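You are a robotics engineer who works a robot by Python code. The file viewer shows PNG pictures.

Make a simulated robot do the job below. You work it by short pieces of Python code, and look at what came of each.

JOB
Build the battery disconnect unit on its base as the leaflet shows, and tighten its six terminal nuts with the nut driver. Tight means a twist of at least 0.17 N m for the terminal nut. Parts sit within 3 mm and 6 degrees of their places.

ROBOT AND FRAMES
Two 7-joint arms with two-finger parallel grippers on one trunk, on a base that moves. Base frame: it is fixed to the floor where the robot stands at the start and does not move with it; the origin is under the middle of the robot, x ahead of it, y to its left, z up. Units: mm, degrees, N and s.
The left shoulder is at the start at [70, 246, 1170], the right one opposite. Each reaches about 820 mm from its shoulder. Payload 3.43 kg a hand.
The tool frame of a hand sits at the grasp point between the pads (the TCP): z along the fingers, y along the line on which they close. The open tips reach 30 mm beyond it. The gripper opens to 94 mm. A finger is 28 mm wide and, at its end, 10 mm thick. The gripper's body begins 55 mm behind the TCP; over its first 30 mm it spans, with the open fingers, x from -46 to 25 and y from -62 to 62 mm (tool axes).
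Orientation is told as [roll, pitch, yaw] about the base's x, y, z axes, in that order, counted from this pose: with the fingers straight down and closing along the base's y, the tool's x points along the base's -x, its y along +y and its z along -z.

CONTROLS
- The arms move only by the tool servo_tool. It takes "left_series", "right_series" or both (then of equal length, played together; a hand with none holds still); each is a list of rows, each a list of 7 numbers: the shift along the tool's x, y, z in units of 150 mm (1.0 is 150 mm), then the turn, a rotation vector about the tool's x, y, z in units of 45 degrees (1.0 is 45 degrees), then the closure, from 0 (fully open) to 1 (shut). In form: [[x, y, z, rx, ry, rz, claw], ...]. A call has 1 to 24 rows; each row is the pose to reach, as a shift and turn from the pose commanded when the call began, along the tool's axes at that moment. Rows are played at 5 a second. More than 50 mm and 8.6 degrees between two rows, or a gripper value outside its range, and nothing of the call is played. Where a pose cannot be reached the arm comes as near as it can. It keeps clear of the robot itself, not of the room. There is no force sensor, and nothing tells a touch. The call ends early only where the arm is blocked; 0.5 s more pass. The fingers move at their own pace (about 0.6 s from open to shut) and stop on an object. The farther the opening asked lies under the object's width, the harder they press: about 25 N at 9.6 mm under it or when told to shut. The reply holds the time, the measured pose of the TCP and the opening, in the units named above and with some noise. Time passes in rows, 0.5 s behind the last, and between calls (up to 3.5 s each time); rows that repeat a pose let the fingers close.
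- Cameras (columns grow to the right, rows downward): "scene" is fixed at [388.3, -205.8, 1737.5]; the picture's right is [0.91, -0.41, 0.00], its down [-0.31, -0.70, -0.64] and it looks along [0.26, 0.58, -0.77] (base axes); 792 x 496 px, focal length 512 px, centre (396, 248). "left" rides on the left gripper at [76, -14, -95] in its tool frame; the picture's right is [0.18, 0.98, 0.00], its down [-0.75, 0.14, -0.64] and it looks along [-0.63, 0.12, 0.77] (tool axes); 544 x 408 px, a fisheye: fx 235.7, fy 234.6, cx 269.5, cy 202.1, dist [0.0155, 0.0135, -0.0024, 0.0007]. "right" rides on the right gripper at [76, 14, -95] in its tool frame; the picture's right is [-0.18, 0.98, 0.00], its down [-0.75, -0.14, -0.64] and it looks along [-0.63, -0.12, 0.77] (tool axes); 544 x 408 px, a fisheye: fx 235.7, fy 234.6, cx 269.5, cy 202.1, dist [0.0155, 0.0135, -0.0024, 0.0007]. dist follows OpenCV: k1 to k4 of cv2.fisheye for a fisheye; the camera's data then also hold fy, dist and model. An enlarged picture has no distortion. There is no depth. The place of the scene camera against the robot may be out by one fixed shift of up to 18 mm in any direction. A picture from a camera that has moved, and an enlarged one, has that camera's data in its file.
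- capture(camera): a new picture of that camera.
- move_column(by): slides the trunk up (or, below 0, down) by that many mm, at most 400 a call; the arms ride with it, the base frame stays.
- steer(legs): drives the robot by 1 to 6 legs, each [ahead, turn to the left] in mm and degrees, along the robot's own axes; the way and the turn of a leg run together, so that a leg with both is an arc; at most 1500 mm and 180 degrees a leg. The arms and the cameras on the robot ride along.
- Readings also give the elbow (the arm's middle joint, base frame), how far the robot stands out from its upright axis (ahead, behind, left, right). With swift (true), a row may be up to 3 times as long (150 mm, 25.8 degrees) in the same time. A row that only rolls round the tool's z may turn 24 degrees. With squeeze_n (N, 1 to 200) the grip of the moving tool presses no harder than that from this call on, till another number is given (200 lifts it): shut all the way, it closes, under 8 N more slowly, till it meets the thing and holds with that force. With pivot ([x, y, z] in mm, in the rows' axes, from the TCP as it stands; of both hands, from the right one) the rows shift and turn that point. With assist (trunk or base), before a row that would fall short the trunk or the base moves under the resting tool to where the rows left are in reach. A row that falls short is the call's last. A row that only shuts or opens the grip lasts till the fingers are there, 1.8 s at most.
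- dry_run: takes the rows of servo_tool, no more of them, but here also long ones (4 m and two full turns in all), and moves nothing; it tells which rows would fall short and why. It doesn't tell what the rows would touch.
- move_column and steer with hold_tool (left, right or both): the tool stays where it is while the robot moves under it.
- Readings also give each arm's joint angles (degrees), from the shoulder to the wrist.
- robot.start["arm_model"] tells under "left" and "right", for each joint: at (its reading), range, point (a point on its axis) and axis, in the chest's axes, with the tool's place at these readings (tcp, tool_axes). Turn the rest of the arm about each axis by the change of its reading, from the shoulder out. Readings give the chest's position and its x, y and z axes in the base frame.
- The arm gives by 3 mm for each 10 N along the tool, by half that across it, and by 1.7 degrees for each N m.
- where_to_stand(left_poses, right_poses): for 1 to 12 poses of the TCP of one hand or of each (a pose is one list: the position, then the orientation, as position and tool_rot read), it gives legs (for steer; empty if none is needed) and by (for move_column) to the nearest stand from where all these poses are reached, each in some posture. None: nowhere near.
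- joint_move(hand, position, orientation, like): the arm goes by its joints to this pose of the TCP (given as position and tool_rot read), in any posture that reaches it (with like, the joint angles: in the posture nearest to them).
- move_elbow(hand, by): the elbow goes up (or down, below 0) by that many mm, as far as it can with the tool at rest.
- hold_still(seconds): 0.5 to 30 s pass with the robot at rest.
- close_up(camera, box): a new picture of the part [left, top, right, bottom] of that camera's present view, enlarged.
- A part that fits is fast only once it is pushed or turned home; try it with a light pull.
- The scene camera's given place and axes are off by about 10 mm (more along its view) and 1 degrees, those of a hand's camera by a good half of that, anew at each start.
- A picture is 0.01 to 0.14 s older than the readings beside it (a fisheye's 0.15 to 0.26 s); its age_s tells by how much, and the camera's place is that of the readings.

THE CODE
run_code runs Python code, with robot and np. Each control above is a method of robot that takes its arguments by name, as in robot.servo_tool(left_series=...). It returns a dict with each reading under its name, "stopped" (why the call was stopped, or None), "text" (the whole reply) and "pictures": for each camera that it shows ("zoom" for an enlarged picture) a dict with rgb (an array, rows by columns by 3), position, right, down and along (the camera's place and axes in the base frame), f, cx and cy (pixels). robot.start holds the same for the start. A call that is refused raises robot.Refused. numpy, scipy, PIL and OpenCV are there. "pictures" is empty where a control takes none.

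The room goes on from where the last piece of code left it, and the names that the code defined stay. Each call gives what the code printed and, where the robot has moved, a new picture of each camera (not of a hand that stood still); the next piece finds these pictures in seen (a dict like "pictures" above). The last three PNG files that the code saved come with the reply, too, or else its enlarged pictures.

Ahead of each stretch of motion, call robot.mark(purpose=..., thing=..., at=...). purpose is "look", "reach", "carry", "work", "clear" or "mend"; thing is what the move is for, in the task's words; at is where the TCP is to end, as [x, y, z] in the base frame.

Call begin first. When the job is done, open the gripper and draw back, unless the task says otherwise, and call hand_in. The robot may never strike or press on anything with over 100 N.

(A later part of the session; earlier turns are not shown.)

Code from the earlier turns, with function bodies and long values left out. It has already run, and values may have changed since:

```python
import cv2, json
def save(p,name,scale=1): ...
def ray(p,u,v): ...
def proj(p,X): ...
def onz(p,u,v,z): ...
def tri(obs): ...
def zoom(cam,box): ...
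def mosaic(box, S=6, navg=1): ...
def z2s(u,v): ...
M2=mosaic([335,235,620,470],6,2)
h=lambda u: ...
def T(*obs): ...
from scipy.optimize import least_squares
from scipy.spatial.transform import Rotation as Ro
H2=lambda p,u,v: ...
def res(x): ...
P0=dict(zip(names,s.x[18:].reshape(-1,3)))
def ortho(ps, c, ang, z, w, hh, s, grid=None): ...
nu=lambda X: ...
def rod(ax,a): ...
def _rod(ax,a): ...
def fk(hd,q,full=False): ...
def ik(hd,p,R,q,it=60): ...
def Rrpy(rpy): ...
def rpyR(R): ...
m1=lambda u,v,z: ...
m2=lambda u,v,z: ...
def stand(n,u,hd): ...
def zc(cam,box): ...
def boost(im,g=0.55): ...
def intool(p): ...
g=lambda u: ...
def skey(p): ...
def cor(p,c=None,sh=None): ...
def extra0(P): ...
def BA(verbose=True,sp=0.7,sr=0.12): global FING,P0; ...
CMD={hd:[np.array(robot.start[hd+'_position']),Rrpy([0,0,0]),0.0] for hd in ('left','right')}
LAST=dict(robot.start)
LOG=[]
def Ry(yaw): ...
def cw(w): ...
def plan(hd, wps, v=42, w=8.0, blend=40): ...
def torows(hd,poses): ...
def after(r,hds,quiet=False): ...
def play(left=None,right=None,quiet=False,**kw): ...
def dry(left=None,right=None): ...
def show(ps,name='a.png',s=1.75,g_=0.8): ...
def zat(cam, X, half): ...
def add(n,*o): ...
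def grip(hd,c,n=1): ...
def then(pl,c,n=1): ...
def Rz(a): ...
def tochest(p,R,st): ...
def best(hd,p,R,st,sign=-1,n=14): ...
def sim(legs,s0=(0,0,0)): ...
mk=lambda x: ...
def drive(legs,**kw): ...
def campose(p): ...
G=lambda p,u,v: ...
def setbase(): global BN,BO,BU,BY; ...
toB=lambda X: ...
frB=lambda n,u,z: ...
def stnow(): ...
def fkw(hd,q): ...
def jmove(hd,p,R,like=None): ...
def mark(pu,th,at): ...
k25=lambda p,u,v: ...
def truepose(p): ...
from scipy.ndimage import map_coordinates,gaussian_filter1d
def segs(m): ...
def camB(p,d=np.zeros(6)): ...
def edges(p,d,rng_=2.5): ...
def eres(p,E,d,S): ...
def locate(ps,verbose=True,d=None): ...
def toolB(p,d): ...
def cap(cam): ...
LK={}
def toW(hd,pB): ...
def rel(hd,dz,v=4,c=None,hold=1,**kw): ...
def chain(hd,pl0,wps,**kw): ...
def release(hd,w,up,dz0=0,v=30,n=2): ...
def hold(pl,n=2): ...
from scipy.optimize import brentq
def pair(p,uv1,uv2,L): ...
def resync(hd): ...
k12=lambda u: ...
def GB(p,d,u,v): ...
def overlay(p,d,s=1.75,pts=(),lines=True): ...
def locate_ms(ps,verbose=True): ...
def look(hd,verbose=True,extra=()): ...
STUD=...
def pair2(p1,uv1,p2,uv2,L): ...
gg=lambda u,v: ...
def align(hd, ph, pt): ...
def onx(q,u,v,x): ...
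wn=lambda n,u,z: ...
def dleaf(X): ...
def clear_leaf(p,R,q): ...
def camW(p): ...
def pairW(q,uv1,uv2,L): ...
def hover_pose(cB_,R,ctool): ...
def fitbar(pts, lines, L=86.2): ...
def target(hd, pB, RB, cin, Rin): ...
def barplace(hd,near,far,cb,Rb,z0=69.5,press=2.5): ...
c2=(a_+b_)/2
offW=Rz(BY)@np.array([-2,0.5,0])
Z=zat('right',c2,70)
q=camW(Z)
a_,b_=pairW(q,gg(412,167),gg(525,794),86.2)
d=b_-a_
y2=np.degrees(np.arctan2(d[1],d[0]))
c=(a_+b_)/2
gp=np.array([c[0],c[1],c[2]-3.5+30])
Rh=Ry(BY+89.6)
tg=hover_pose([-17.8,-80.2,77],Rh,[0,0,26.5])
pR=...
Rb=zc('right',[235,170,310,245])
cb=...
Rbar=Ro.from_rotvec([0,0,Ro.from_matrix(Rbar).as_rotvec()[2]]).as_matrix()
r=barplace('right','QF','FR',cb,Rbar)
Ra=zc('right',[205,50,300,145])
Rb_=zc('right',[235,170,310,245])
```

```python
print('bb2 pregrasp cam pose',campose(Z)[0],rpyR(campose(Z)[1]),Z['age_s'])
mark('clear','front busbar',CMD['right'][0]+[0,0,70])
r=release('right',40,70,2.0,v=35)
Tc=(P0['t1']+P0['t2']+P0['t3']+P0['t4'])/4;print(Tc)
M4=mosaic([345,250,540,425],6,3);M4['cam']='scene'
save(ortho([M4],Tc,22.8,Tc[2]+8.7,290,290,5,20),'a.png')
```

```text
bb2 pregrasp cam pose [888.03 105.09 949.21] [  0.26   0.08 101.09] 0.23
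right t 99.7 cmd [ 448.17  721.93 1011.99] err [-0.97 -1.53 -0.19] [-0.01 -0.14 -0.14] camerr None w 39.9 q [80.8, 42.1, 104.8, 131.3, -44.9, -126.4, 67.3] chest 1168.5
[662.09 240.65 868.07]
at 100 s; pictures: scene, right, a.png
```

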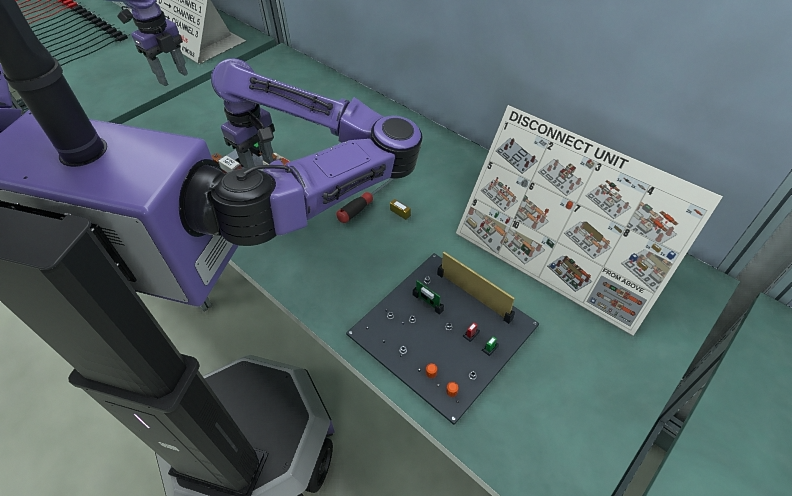

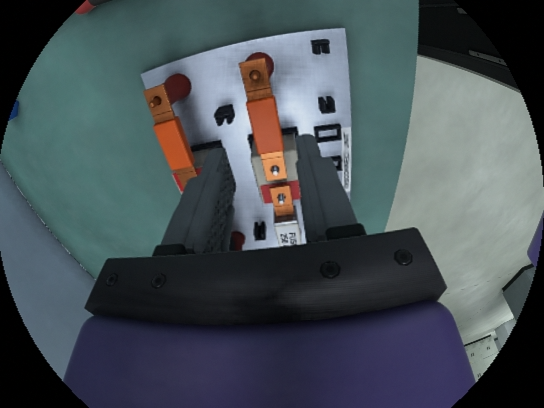

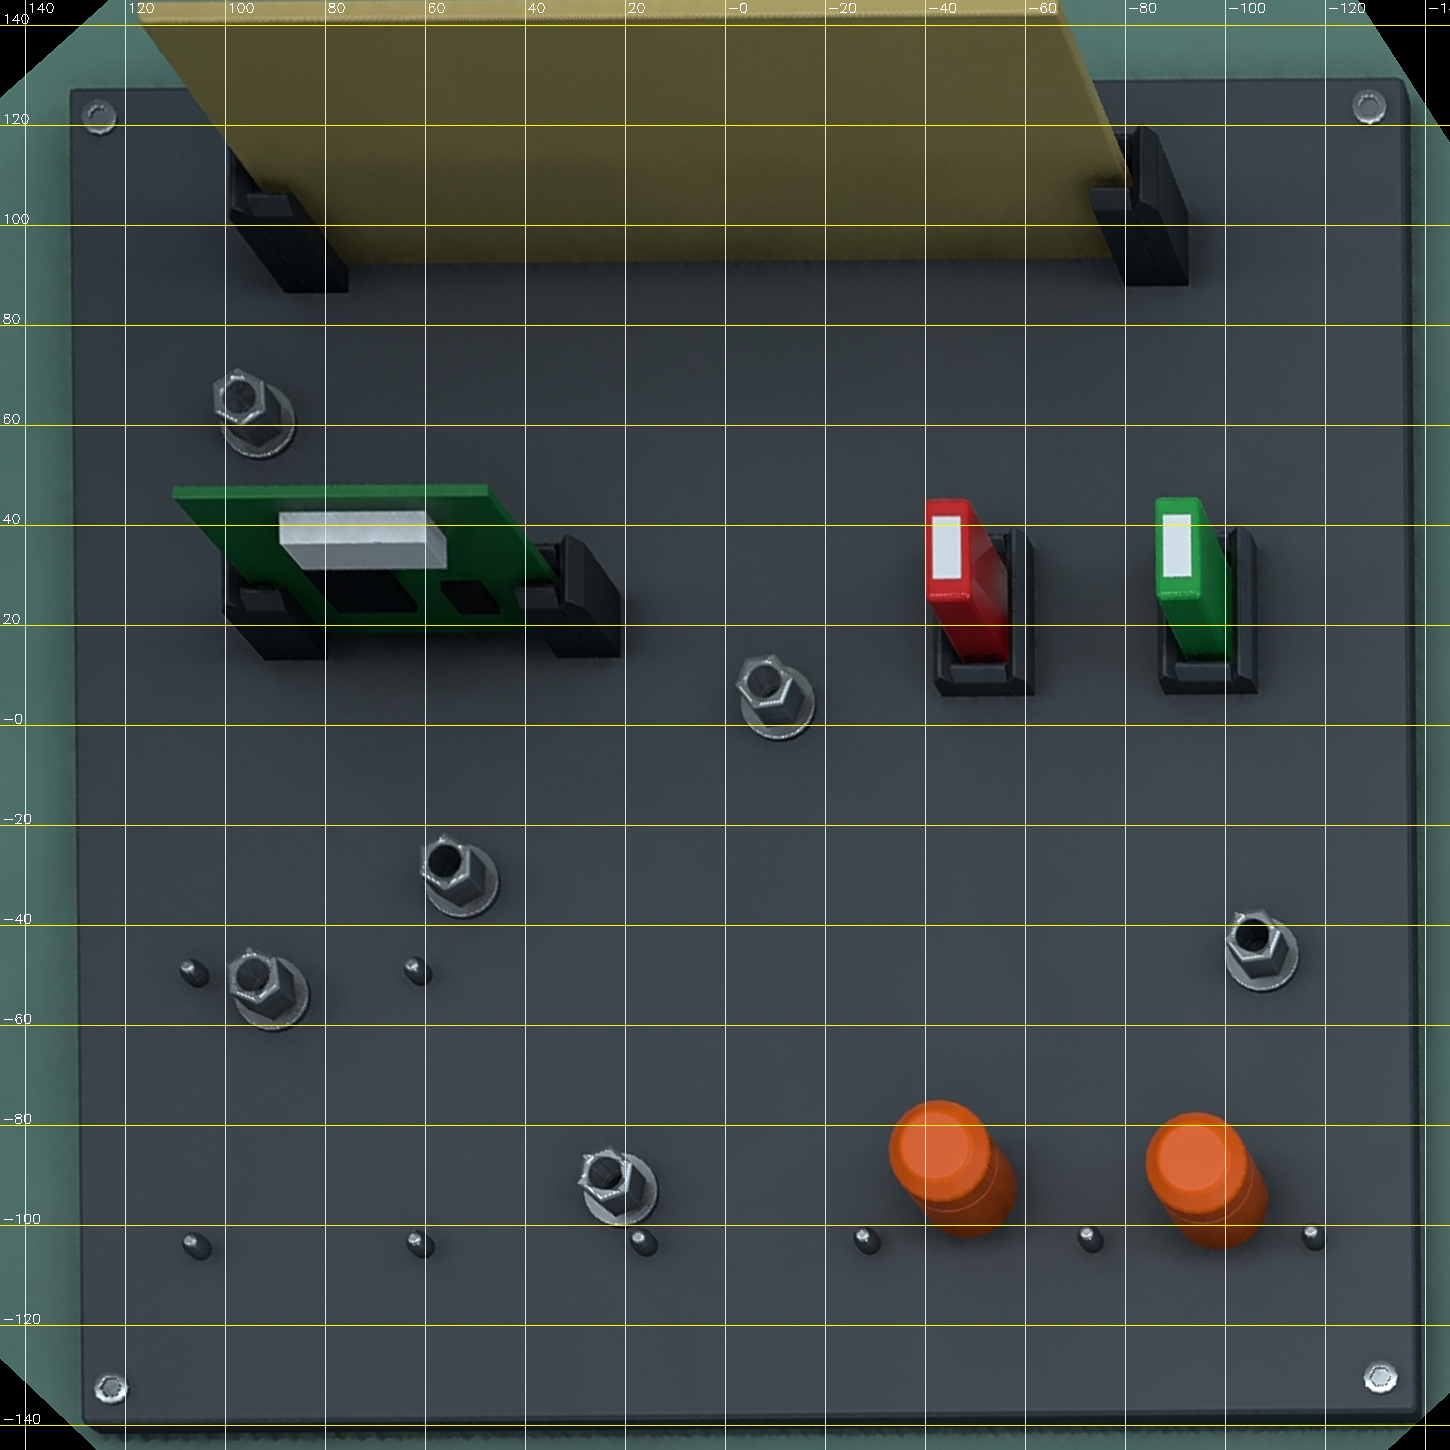

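```python
frT=lambda n,u,z=0:Tc+Rz(22.8)@np.array([n,u,z],float)
NUT={'A':(65,96.6),'B':(8,-7.9),'C':(-27.5,55.8),'D':(-50,94),'E':(-90,23.6),'F':(-42.5,-105.8)}
mark('reach','terminal nut',frT(*NUT['F'],33))
r=drive([[-85,0]]);resync('left');resync('right')
def column(by,**kw):
    z0=LAST['chest position'][2];r=robot.move_column(by=by,**kw)
    for hd in CMD:
        if kw.get('hold_tool') not in (hd,'both'): CMD[hd][0][2]+=by
    after(r,['left','right']);return r
r=column(55)
print(r['text'])
```

```text
robot [101.4 450.1  49.9]
left t 101.4 cmd [ 277.53 1030.32 1056.62] err [ 0.57  4.88 -1.42] [ 0.04 -0.09 -0.08] camerr None w 48.4 q [144.1, 16.6, 17.0, 87.8, -6.0, -73.2, -75.4] chest 1168.1
right t 101.4 cmd [ 393.53  653.02 1011.99] err [ 1.17  5.38 -0.49] [-0.14 -0.1  -0.04] camerr None w 39.9 q [80.8, 42.1, 104.8, 131.3, -44.9, -126.4, 67.3] chest 1168.1
resync left [ 0.5   4.22 -1.31] -0.059055314082837276
resync right [ 1.03  5.04 -0.1 ] -0.07541852127104068
left t 102.8 cmd [ 278.04 1034.54 1111.62] err [-0.84 -0.84 -1.22] [ 0.09 -0.18 -0.02] camerr None w 48.4 q [144.0, 16.7, 17.1, 88.0, -6.2, -73.1, -75.2] chest 1223.8
right t 102.8 cmd [ 394.56  658.06 1066.99] err [ 0.34 -1.56 -0.79] [-0.1  -0.19  0.04] camerr None w 39.9 q [80.7, 42.1, 104.7, 131.3, -45.1, -126.4, 67.2] chest 1223.8
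time_s: 102.8
left_position: [277.2, 1033.7, 1110.4]
left_tool_rot: [0.2, 0.0, -63.5]
left_gripper_width: 48.4
left_joint angles: [144.0, 16.7, 17.1, 88.0, -6.2, -73.1, -75.2]
left_elbow: [20.2, 855.7, 1431.1]
right_position: [394.9, 656.5, 1066.2]
right_tool_rot: [-0.3, 0.3, 115.8]
right_gripper_width: 39.9
right_joint angles: [80.7, 42.1, 104.7, 131.3, -45.1, -126.4, 67.2]
right_elbow: [618.9, 413.3, 1192.6]
trunk travel left (down, up): [-803.0, 37.0]
robot x, y, heading: [101.4, 450.0, 49.9]
stands out: [614.0, 272.0, 389.0, 488.0]
chest position: [101.7, 454.9, 1223.8]
chest axes: [[0.6431, 0.7658, -0.0002], [-0.7658, 0.6431, 0.0], [0.0001, 0.0002, 1.0]]
at 103 s; pictures: scene, right, left
```

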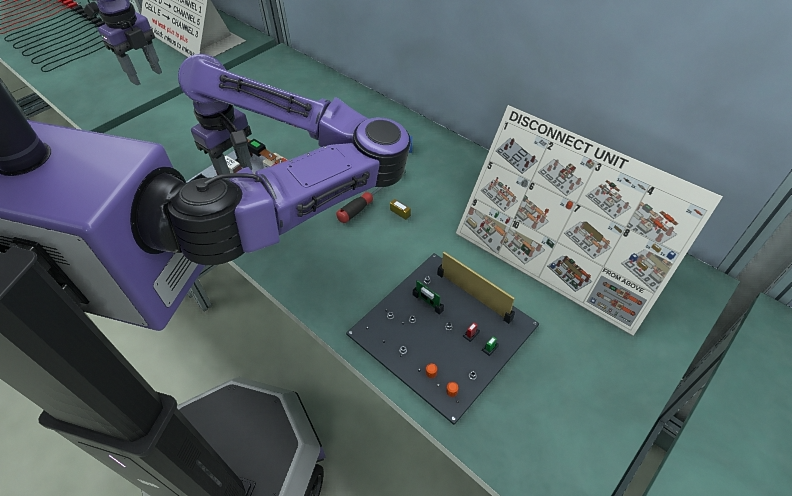

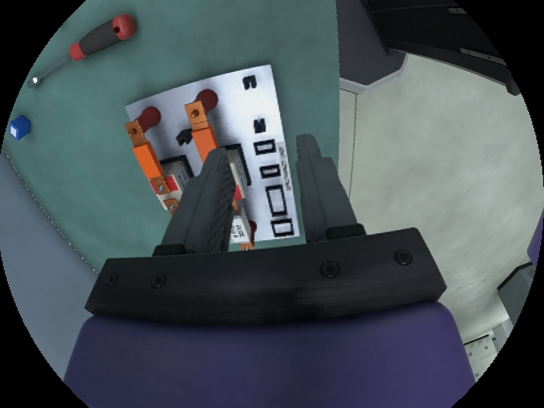

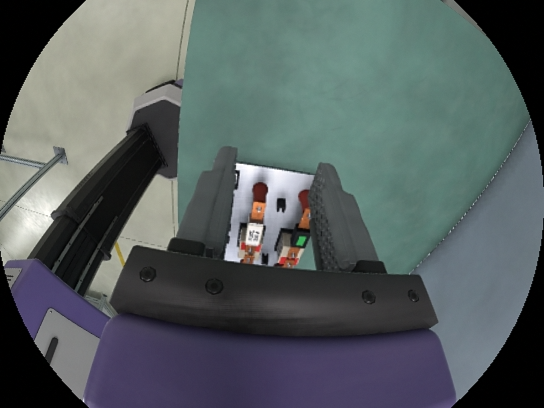

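```python
for k in list(LOG[-4:]): pass
ims=[]
for k,v in NUT.items():
    im=ortho([M4],frT(*v),22.8,878,26,26,12);cv2.putText(im,k,(5,20),0,0.7,(255,255,0),2);ims.append(boost(im,0.75))
save(np.hstack(ims),'a.png')
```

```text
at 103 s; pictures: a.png
```

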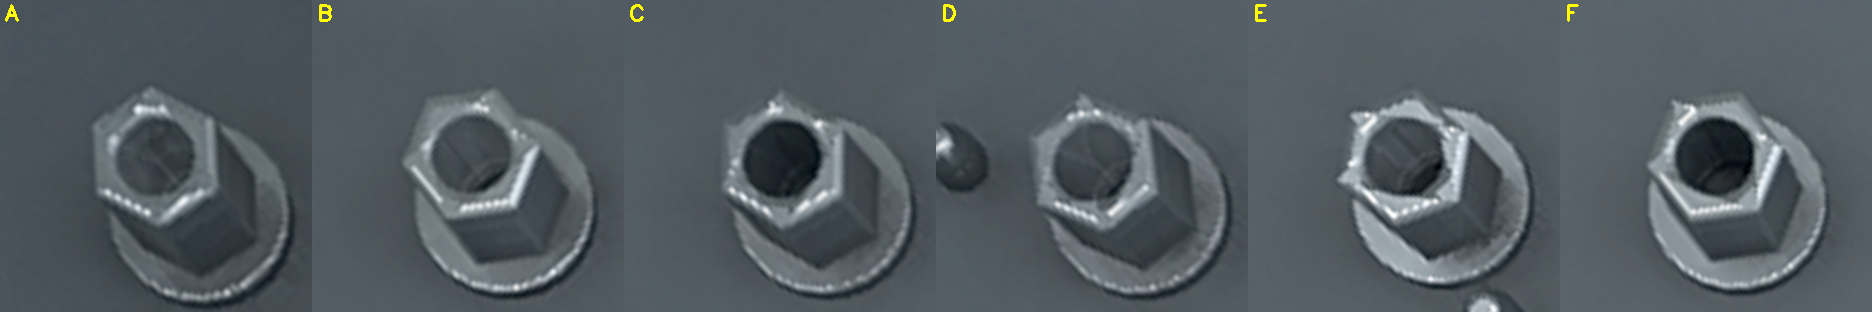

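```python
HEX={'A':27.8,'B':58.8,'C':24.8,'D':32.8,'E':14.3,'F':60.8}
ZTR=868.0
nw=frT(*NUT['F']);gp=np.array([nw[0],nw[1],ZTR+33.5])-[-1.5,-0.5,0]
pR=hold(plan('right',[([620,450,1040],Ry(140),cw(24),47),(gp+[0,0,100],Ry(180.8),None,47),(gp+[0,0,22],None,None,28)],blend=70));dry(right=pR)
r=play(right=pR)
Z=zat('right',[nw[0],nw[1],873],34);show([Z],'a.png')
```

```text
dry 20 every row is in reach
right t 106.9 cmd [665.41 127.15 923.5 ] err [-2.01 -1.75  1.  ] [-0.2 -0.2 -0.2] camerr None w 24.5 q [92.1, 143.7, 72.3, 109.7, -71.3, -89.4, -137.0] chest 1220.4
at 107 s; pictures: scene, right, a.png
```

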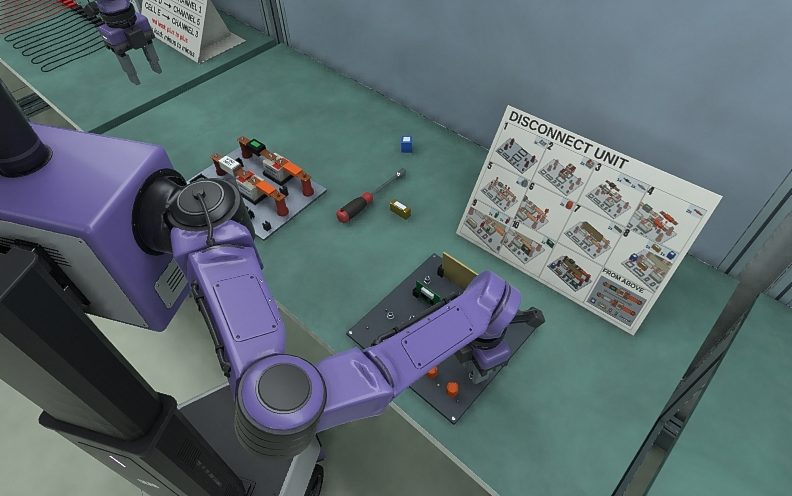

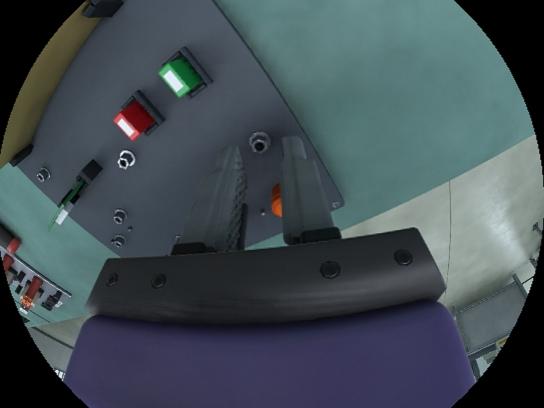

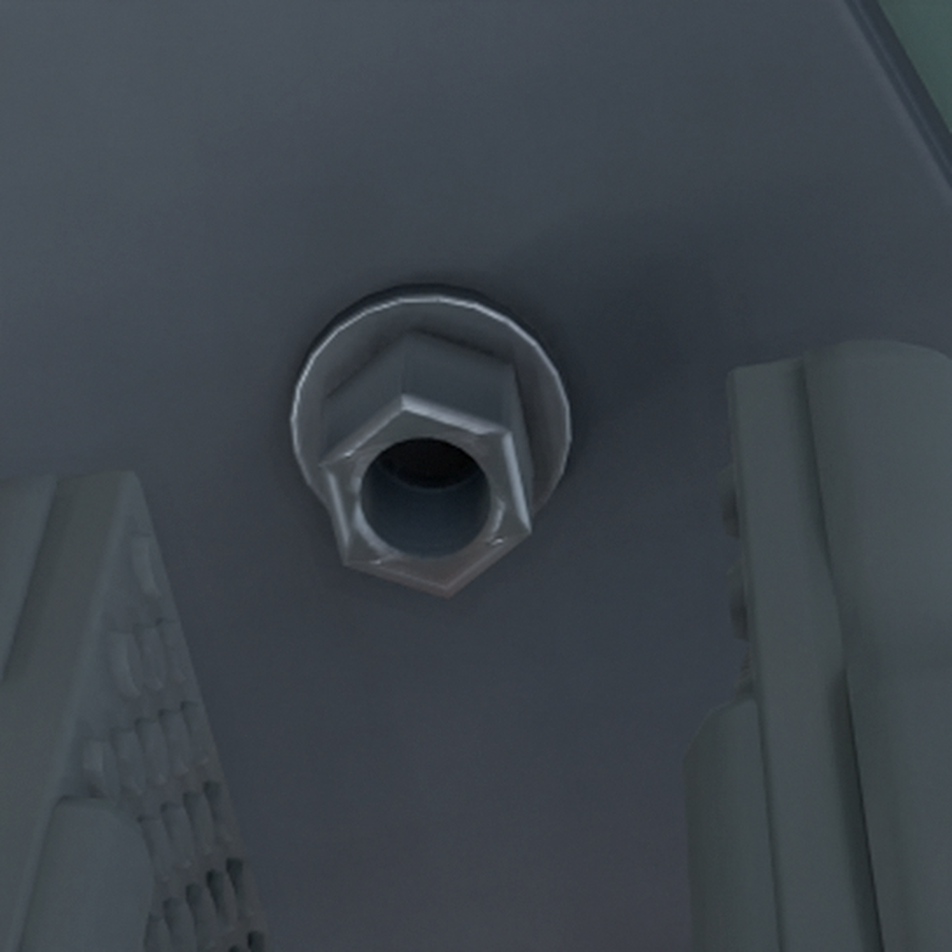

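```python
Za=zc('right',[95,135,160,255]);Zb=zc('right',[305,170,375,240]);Zc=zc('right',[120,40,210,150])
show([Za,Zb],'a.png');
for k in 'BCD': print(k,proj(cor(Za),frT(*NUT[k],10))*1.75)
```

```text
B [480.13 276.25]
C [436.19 693.18]
D [425.02 874.7 ]
at 107 s; pictures: a.png
```

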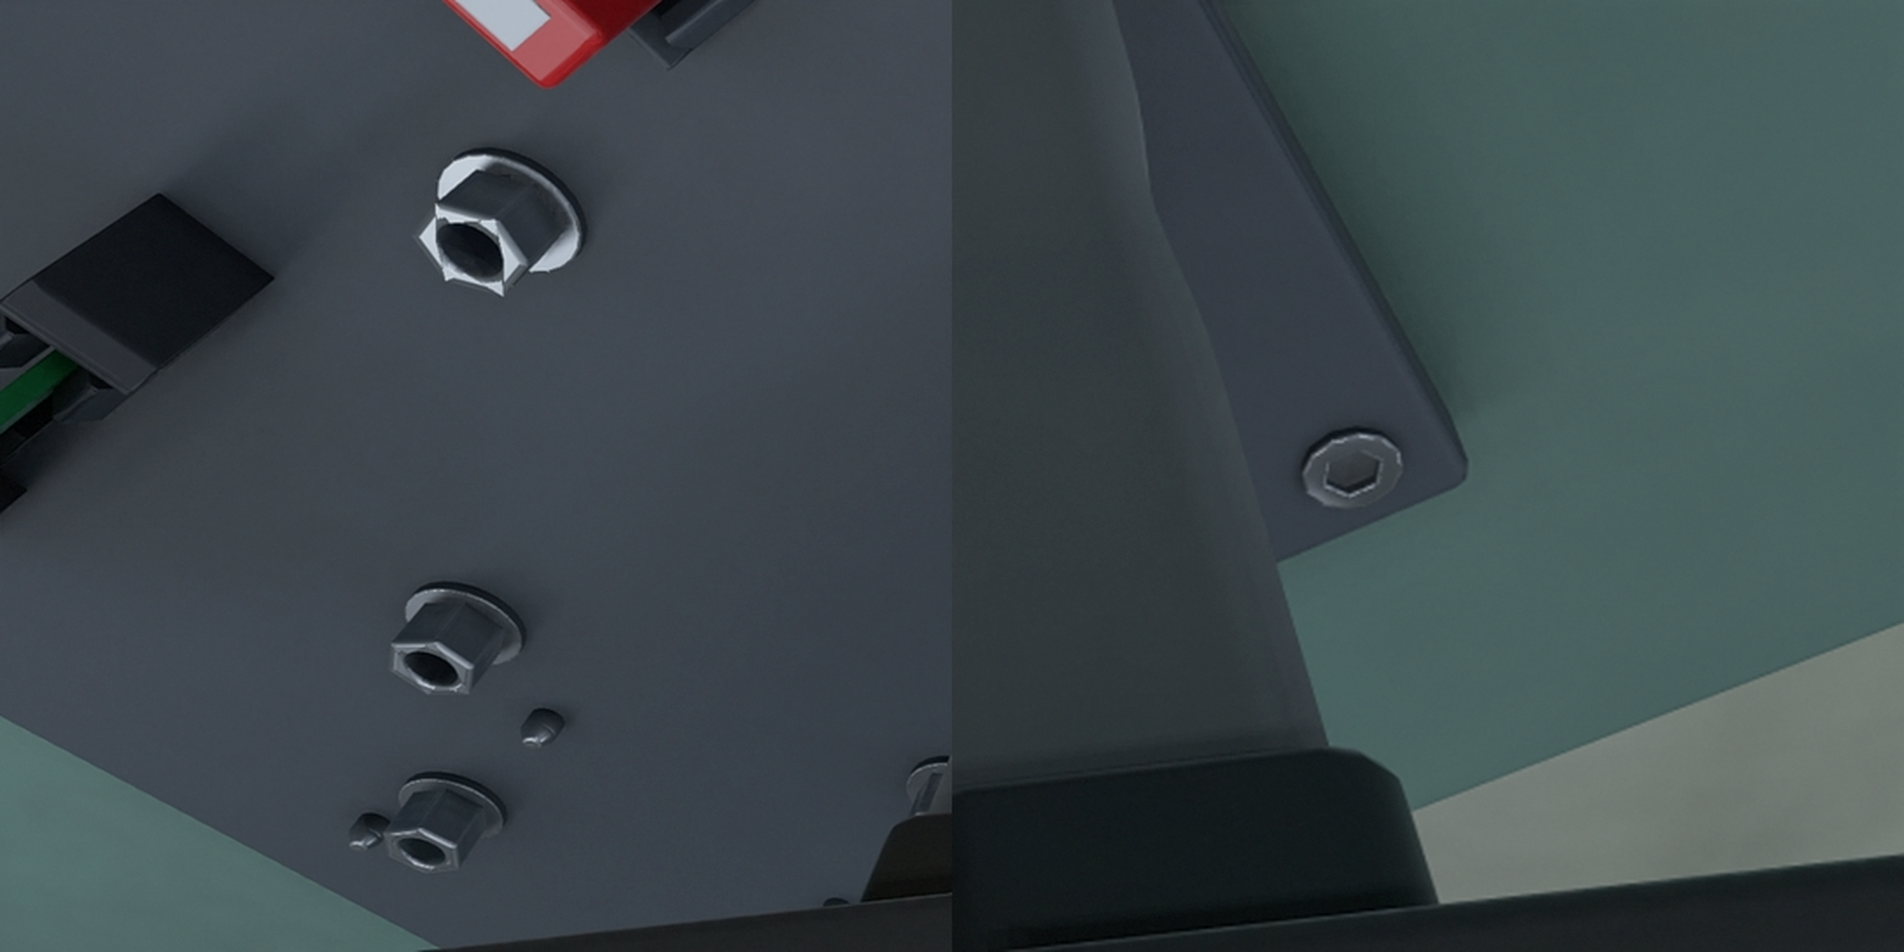

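```python
for k,(x,y) in dict(A=(155,157),B=(160,155),C=(158,159),D=(157,160),E=(158,155),F=(155,155)).items(): NUT[k]=(NUT[k][0]-(y-156)/12,NUT[k][1]-(x-156)/12)
def pnp(obs,verbose=True):
    # obs: (pic,u,v,Xworld); returns the shift/turn of the camera from its commanded place
    def cam(p,x):
        q=camW(p);Q=Ro.from_rotvec(np.radians(x[3:])).as_matrix();q['position']=q['position']+x[:3]
        for k in ('right','down','along'): q[k]=Q@q[k]
        return q
    f=lambda x:np.concatenate([(proj(cam(p,x),X)-gg(u,v))/np.hypot(0.8,0.2*p['f']/np.linalg.norm(X-p['position'])) for p,u,v,X in obs]+[x/np.array([4,4,3,.25,.25,.4])])
    s=least_squares(f,np.zeros(6));sd=np.sqrt(np.diag(np.linalg.inv(s.jac.T@s.jac)))
    if verbose: print('pnp',s.x,'sd',sd,'cost',round(s.cost,1))
    return s.x,(lambda p:cam(p,s.x))
nt=lambda k:frT(*NUT[k],0)*[1,1,0]+[0,0,878]
x,cf=pnp([(Z,425,497,nt('F')),(Za,471,251,nt('B')),(Za,432,668,nt('C')),(Za,424,851,nt('D'))])
print('screw',tri([(cf(Zb),*gg(1352,469)),(cor(M2),711,1099)]),P0['t2'])
q=cf(Z);V=np.array([onz(q,*gg(u,v),877.6) for u,v in ((404,404),(509,432),(531,533),(448,598),(345,563),(324,465))]);cV=V.mean(0);print(cV,np.linalg.norm(V-cV,axis=1),np.degrees(np.arctan2(*(V-cV)[:,1::-1].T))%60)
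rim=[(293,420),(330,333),(420,298),(505,322),(560,385),(569,440)]
s=least_squares(lambda x:[np.linalg.norm((onz(q,*gg(u,v),x[0])-cV)[:2])-x[1] for u,v in rim],[869.5,7.5]);print('flange top z, r',s.x,s.fun)
print('bottom',brentq(lambda z:np.linalg.norm((onz(q,*gg(425,284),z)-cV)[:2])-s.x[1]-0.15,860,875))
print('hole r',np.linalg.norm(onz(q,*gg(360,500),878)-onz(q,*gg(490,494),878))/2)
print('nut in tool',onz(cor(intool(Z)),*gg(425,497),CMD['right'][0][2]+x[2]-878))
```

```text
pnp [-2.09 -4.23  4.17 -0.02 -0.   -0.33] sd [0.61 0.51 0.65 0.18 0.19 0.09] cost 2.5
screw (array([594.49,  72.01, 868.65]), [0.09314587197837428, 0.0931458719784334]) [594.9   72.23 868.06]
[663.58 126.81 877.6 ] [5.35 5.68 5.63 5.66 5.63 5.53] [ 1.45  2.2   1.72  0.4  59.94  0.06]
flange top z, r [869.64   7.36] [ 0.05  0.17  0.02 -0.11 -0.07 -0.06]
bottom 868.1877235513167
hole r 3.3293289325823965
nut in tool [ 0.58 -3.53 49.67]
at 107 s; pictures: none, as the robot has not moved
```

```python
from scipy.optimize import minimize
from scipy.ndimage import gaussian_filter
def nutmodel(q,c,th,up,e1,ymax=None):
    # c = centre of the nut's top face; up = unit axis; e1 = zero direction; returns polylines
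    e2=np.cross(up,e1);v=q['position']-c;az=np.arctan2(v@e2,v@e1)
    ring=lambda r,dz,a:c+dz*up+r*(np.cos(a)[:,None]*e1+np.sin(a)[:,None]*e2)
    L=[ring(3.33,-0.05,np.linspace(0,2*np.pi,49)),ring(7.48,-9.75,az+np.linspace(-1.3,1.3,27)),ring(7.5,-8.5,az+np.r_[np.linspace(-2.0,-1.4,8)]),ring(7.5,-8.5,az+np.r_[np.linspace(1.4,2.0,8)])]
    V=ring(5.72,-0.35,np.radians(th)+np.arange(7)*np.pi/3)
    for i in range(6): L.append(V[i]+(V[i+1]-V[i])*np.linspace(0.1,0.9,8)[:,None])
    return L
def gradim(p,sg):
    im=np.log(p['rgb'].astype(float).mean(2)+12);return gaussian_filter(im,sg,order=(0,1)),gaussian_filter(im,sg,order=(1,0))
def escore(q,L,GI,sat,mask=None):
    tot=0
    for X in L:
        uv=proj(q,X);m=(uv[1:]+uv[:-1])/2;t=uv[1:]-uv[:-1];t/=np.linalg.norm(t,axis=1,keepdims=True)+1e-9
        gx=map_coordinates(GI[0],[m[:,1],m[:,0]],order=1);gy=map_coordinates(GI[1],[m[:,1],m[:,0]],order=1)
        s=np.tanh(np.abs(-gx*t[:,1]+gy*t[:,0])/sat)-0.7*np.tanh(np.abs(gx*t[:,0]+gy*t[:,1])/sat)
        if mask is not None: s=s*mask(m)
        tot+=s.sum()
    return tot
def findnut(p,q,c0,th0,up,e1,zsd=3.0,span=4.0,mask=None,ths=(0,)):
    c0=np.array(c0,float);up=np.array(up,float);e1=np.array(e1,float);e2=np.cross(up,e1);v=c0-q['position'];v=v/abs(v@up)
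    cen=lambda x:c0+x[0]*e1+x[1]*e2+x[2]*v
    GI=gradim(p,2.5);gs=np.arange(-span,span+.01,0.4)
    cand=sorted([(-escore(q,nutmodel(q,cen([a,b,0]),th0+t,up,e1),GI,0.03,mask),a,b,t) for a in gs for b in gs for t in ths])[:4]
    GI2=gradim(p,1.2);res_=[]
    for _,a,b,t in cand:
        x=np.array([a,b,0,t],float)
        for G_,sat in ((GI,0.03),(GI2,0.06)):
            f=lambda x:-escore(q,nutmodel(q,cen(x),th0+x[3],up,e1),G_,sat,mask)+1.0*(x[2]/zsd)**2
            s=minimize(f,x,method='Nelder-Mead',options=dict(initial_simplex=x+np.vstack([np.zeros(4),np.diag([.2,.2,1.5,4])]),xatol=0.02,fatol=0.02));x=s.x
        res_.append((s.fun,x))
    f,x=min(res_,key=lambda r:r[0]);c=cen(x);th=th0+x[3]
    im=np.ascontiguousarray(cv2.resize(boost(p['rgb'],0.7),None,fx=1.2,fy=1.2,interpolation=cv2.INTER_CUBIC))
    for X in nutmodel(q,c,th,up,e1): cv2.polylines(im,[(((proj(q,X)+.5)*1.2-.5)*16).astype(np.int32)],False,(0,255,0),1,cv2.LINE_AA,4)
    return c,th,-f,im
def nut_in_tool(hd,c0,**kw):
    X=CMD[hd][0]+CMD[hd][1]@(np.array(c0)+[0,0,4]);p0=cap(hd);u,v=proj(cor(intool(p0)),np.array(c0)+[0,0,4]);p=zc(hd,[u-34,v-34,u+34,v+34])
    c,th,sc,im=findnut(p,cor(intool(p)),c0,0,[0,0,-1],[-1,0,0],**kw);print('nut in tool',c,'hex',round(th,1),'score',round(sc,1));return c,th,im
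c,th,im0=nut_in_tool('right',[0,-2,48]);
p=CMD['right'][0]+CMD['right'][1]@np.array([0.58,-3.53,0]);p[2]=899.5
r=play(right=hold(plan('right',[(p+[0,0,10],None,cw(22),12),(p,None,None,8)]),2))
c,th,im=nut_in_tool('right',[0,0,24.5]);save(np.hstack([im0,im]),'a.png')
```

```text
nut in tool [ 0.29 -3.64 49.87] hex 0.7 score 100.6
right t 108.2 cmd [665.94 130.69 899.5 ] err [ 1.96 -1.19  1.5 ] [-0.2 -0.3 -0.2] camerr None w 21.8 q [88.6, 140.1, 68.0, 107.7, -73.7, -80.0, -139.1] chest 1225.9
nut in tool [-1.05  0.6  23.55] hex 1.5 score 85.1
at 108 s; pictures: scene, right, a.png
```

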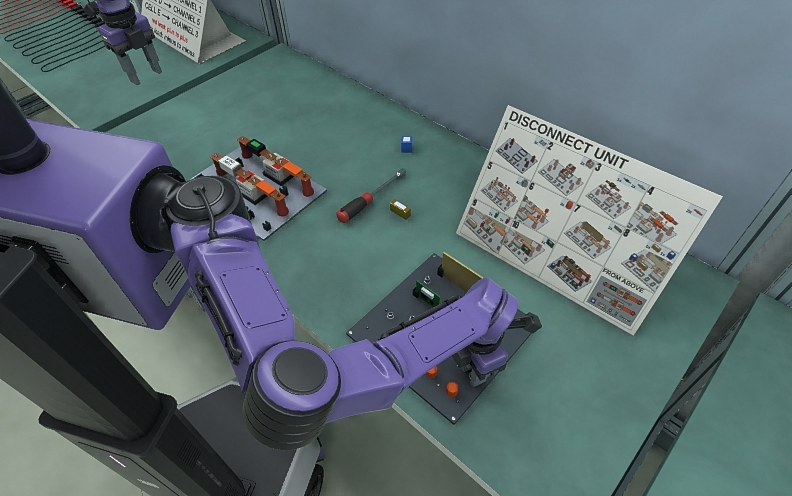

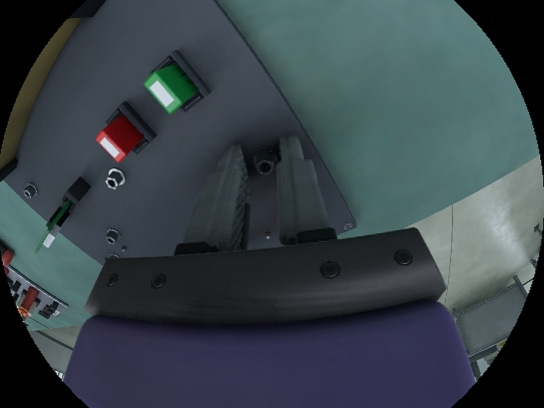

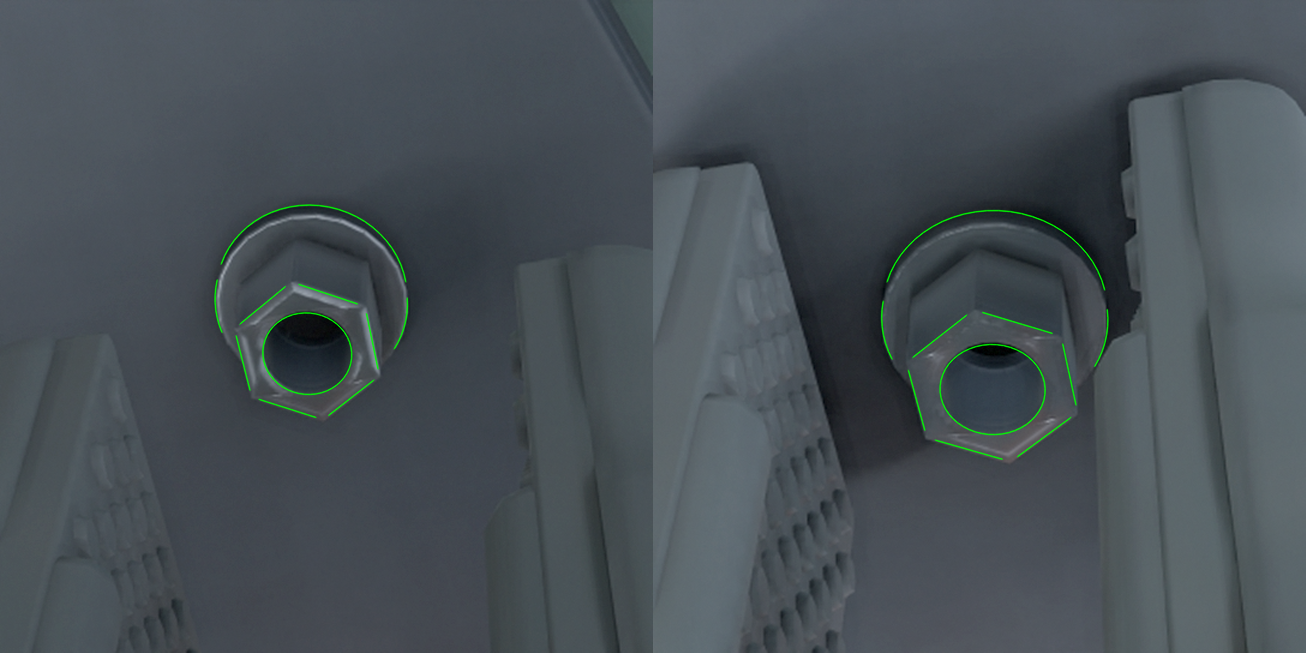

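```python
p=CMD['right'][0]+CMD['right'][1]@np.array([-1.0,0.5,0]);R=CMD['right'][1]
r=play(right=[(p,R,cw(21))]+[(p,R,1.0)]*2)
def fmask(p):
    q=cor(intool(p))
    def m(uv):
        d=ray(q,uv[:,0],uv[:,1]);X=q['position']+d*((14-q['position'][0])/d[:,0])[:,None]
        return ((X[:,1]<3.6)&(X[:,1]>-4.5))|(X[:,2]>30.5)
    return m
def nut_held(hd,c0=(0,0,23.5)):
    p0=cap(hd);u,v=proj(cor(intool(p0)),np.array([0,0,27.5]));p=zc(hd,[u-34,v-34,u+34,v+34])
    c,th,sc,im=findnut(p,cor(intool(p)),c0,0,[0,0,-1],[-1,0,0],zsd=1.0,span=2.0,mask=fmask(p));print('nut held',c,'hex',round(th,1),'score',round(sc,1));return c,th,im
c,th,im0=nut_held('right')
assert 8<r['right_gripper_width']<11
off=np.array([-2.0,0.0,0.8]);sx=STUD['RL']
def nutcarry(sx,yw,c,via):
    Rh=Ry(yw);tg=hover_pose([sx[0],sx[1],61.3+9.8+5],Rh,c);p=CMD['right'][0];y0=rpyR(CMD['right'][1])[2]
    y0=yw-((yw-y0)%360)
    return tg,hold(plan('right',[([p[0],p[1],990],Ry(y0+0.10*(yw-y0)),1,40),(via,Ry(y0+0.55*(yw-y0)),1,47),(tg+[0,0,45],Rh,1,47),(tg,None,1,20)],blend=50,w=8.4))
tg,pR=nutcarry(sx,335,c,[640,480,1010]);dry(right=pR)
pc,Rc=tochest(tg,Ry(335),stnow());print(ik('right',pc,Rc,[80,30,100,100,-55,-120,-160]))
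save(im0,'a.png')
```

```text
right t 109.1 cmd [664.95 130.17 899.5 ] err [ 0.45 -1.27 -0.2 ] [-0.2 -0.3 -0.2] camerr None w 9.2 q [88.5, 140.3, 68.0, 107.9, -73.8, -79.9, -139.3] chest 1225.9
nut held [-1.27 -0.17 23.44] hex 4.3 score 32.0
dry 25 every row is in reach
(array([  41.5 ,    0.32,  147.  ,   83.69,  -81.07, -164.  , -172.  ]), np.float64(6.845791699736171))
at 109 s; pictures: scene, right, a.png
```

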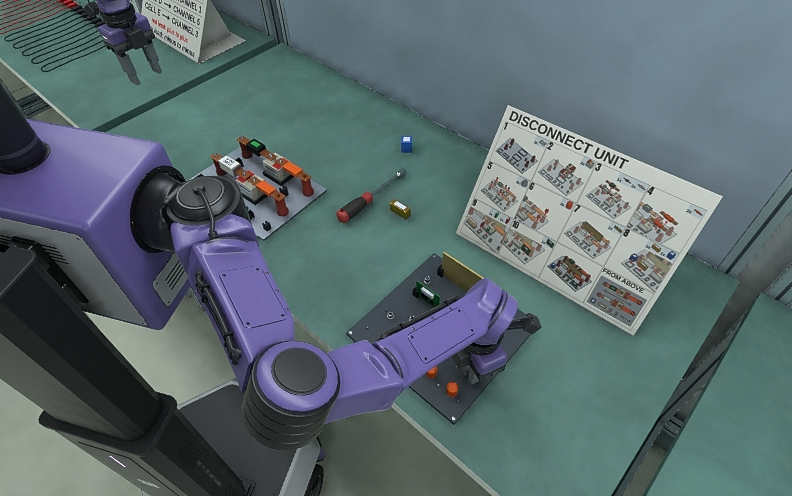

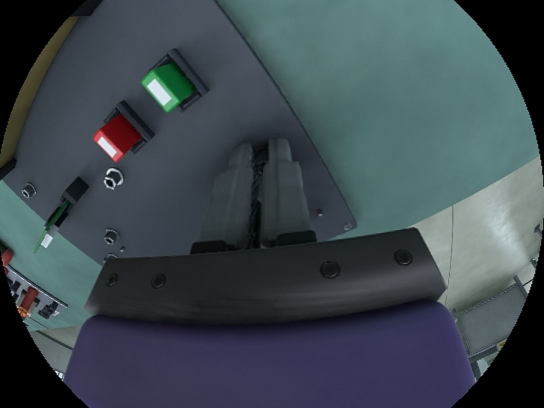

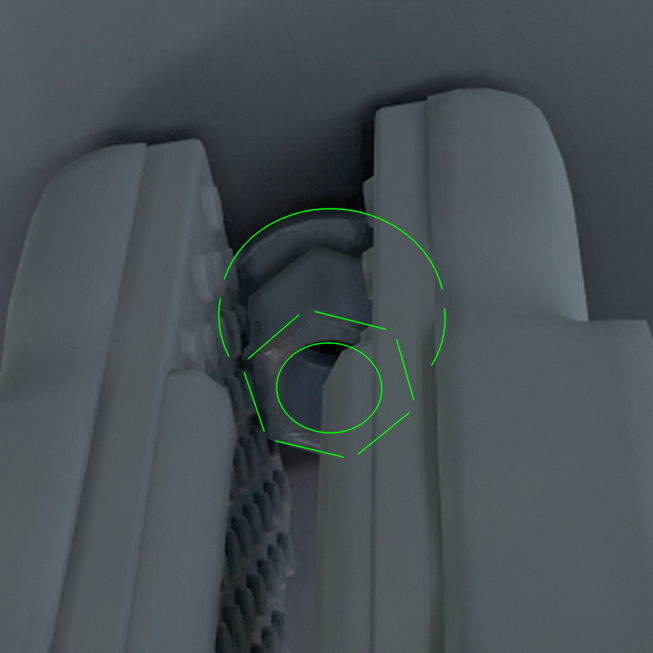

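```python
cn=np.array([-0.9,-0.1,23.5])
mark('carry','terminal nut',frB(*sx,90))
tg,pR=nutcarry(sx,303,cn,[640,480,1010]);print(len(pR))
r=play(right=pR)
t,Rt=look('right');print('nut B',t+Rt@cn,sx)
c,th,im0=nut_held('right',cn);save(im0,'a.png')
```

```text
24
right t 114.2 cmd [488.33 828.74 965.42] err [-1.03 -1.94  0.78] [ 0.08  0.05 -0.2 ] camerr None w 9.2 q [76.9, 22.8, 96.0, 83.7, -67.0, -108.9, -157.7] chest 1223.7
locate n 339 inl 339 med 0.19 d [-0.9   0.81 -1.07 -0.07  0.13  0.08] sd [0.14 0.17 0.08 0.04 0.04 0.02]
right toolB [66.41 -2.34 98.11] rpy [ -0.17   0.04 -83.63] off [-2.69 -0.44 -0.69] rot off [ 0.02  0.17 -0.01]
nut B [66.34 -3.24 74.61] (67.1, -2.8)
nut held [-1.5  -0.16 24.08] hex -1.2 score 33.4
at 114 s; pictures: scene, right, a.png
```

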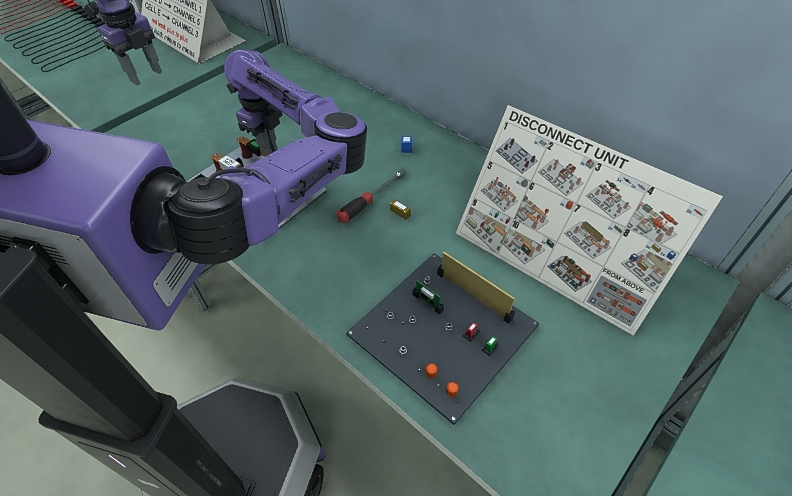

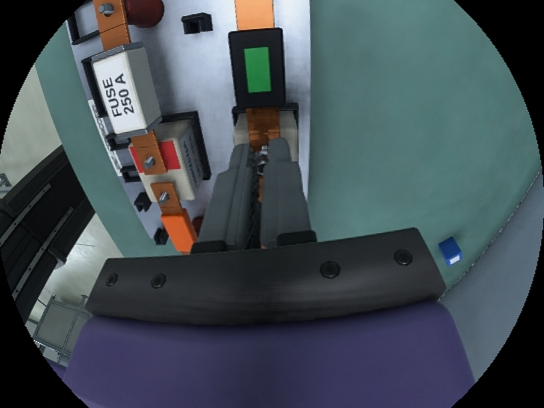

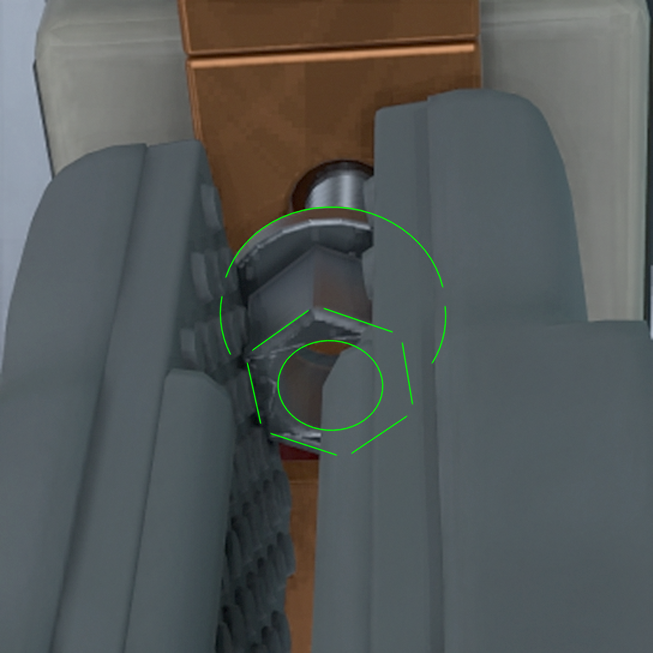

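```python
cn=np.array([-1.0,-0.1,23.6]);HN=9.8
def nutcmd(sx,zbot,cn): return toW('right',np.array([sx[0],sx[1],zbot+HN])-LK['right']['R']@cn)
mark('work','terminal nut',nutcmd(sx,57,cn))
r=play(right=hold(plan('right',[(nutcmd(sx,62.5,cn),None,1,3),(nutcmd(sx,57,cn),None,1,3)],blend=1),2))
off0=LK['right']['off'].copy()
t,Rt=look('right');print('nut B bottom',t+Rt@cn-[0,0,HN],sx)
c,th,im0=nut_held('right',cn)
Zl=zat('left',frB(*sx,60),34);save(np.hstack([im0,cv2.resize(boost(Zl['rgb'],0.8),im0.shape[:2])]),'a.png')
```

```text
right t 115.6 cmd [488.76 829.55 957.72] err [-0.36 -2.15  0.58] [ 0.03  0.14 -0.2 ] camerr None w 9.2 q [76.2, 22.5, 95.7, 83.0, -68.0, -107.8, -158.5] chest 1223.7
locate n 311 inl 311 med 0.16 d [-0.3  -0.48 -0.54 -0.01  0.03  0.03] sd [0.13 0.17 0.08 0.04 0.04 0.02]
right toolB [67.43 -2.2  90.47] rpy [ -0.16   0.09 -83.66] off [-2.42 -0.84 -0.62] rot off [ 0.07  0.17 -0.04]
nut B bottom [67.37 -3.18 57.07] (67.1, -2.8)
nut held [-1.31 -0.21 23.7 ] hex 1.6 score 38.3
at 116 s; pictures: scene, right, a.png
```

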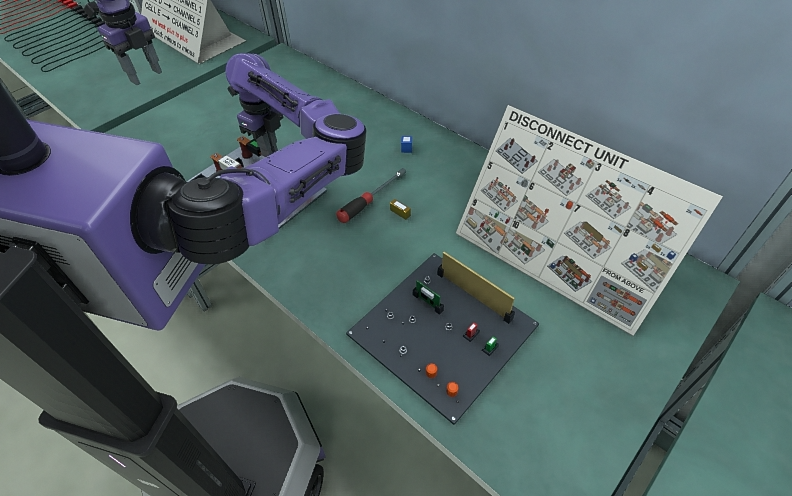

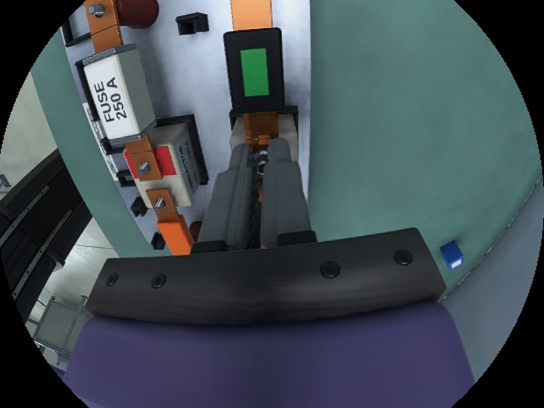

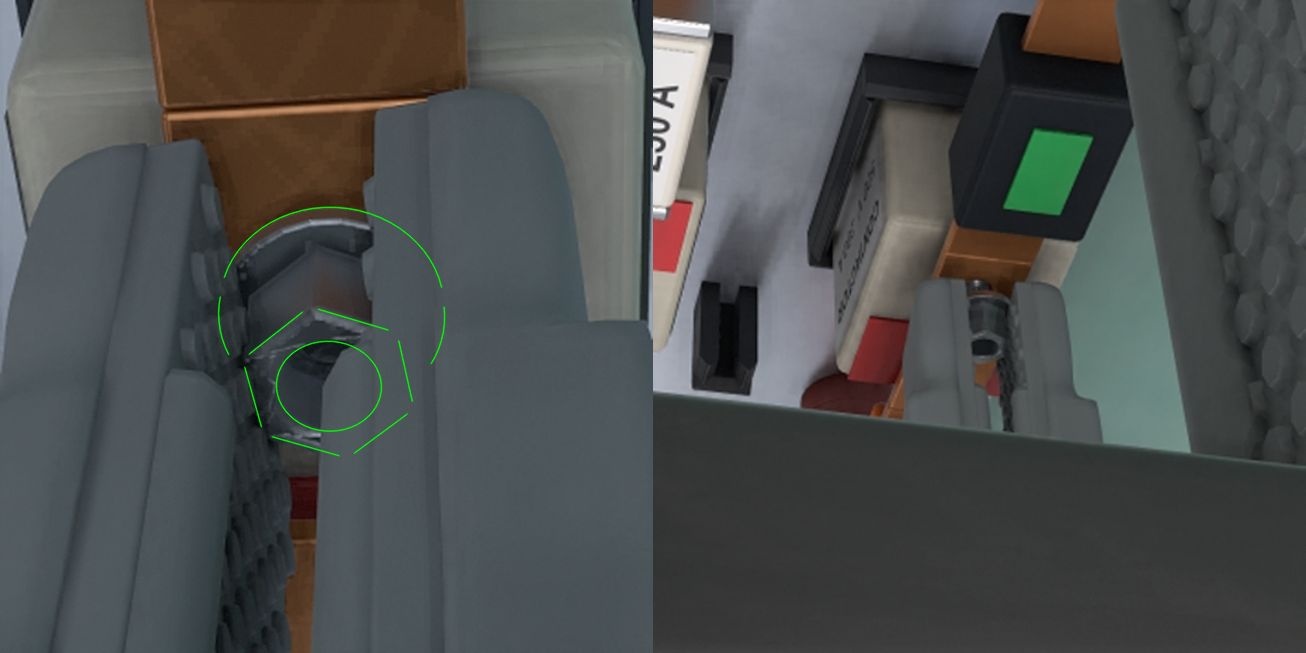

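```python
print(Zl['age_s'])
r=rel('right',-5.0,v=2.5,hold=2)
t,Rt=look('right');print('nut B bottom',t+Rt@cn-[0,0,HN],sx)
c,th,im0=nut_held('right',cn)
Zl2=zat('left',frB(*sx,60),34);save(np.hstack([im0,cv2.resize(boost(Zl2['rgb'],0.8),im0.shape[:2])]),'a.png')
```

```text
0.214
right t 116.9 cmd [488.76 829.55 952.72] err [-0.66 -2.35  5.48] [ 0.14 -0.03 -0.1 ] camerr None w 9.2 q [75.5, 22.5, 96.7, 83.0, -68.6, -108.4, -158.4] chest 1223.1
locate n 304 inl 304 med 0.19 d [-1.1   0.59 -2.72  0.04  0.14  0.06] sd [0.14 0.18 0.08 0.04 0.04 0.02]
right toolB [67.01 -2.11 89.49] rpy [  0.01   0.13 -83.68] off [-2.84 -0.75  3.4 ] rot off [ 0.13  0.   -0.07]
nut B bottom [67.02 -3.06 56.09] (67.1, -2.8)
nut held [-1.29 -0.11 23.82] hex 3.4 score 38.5
at 117 s; pictures: scene, a.png
```

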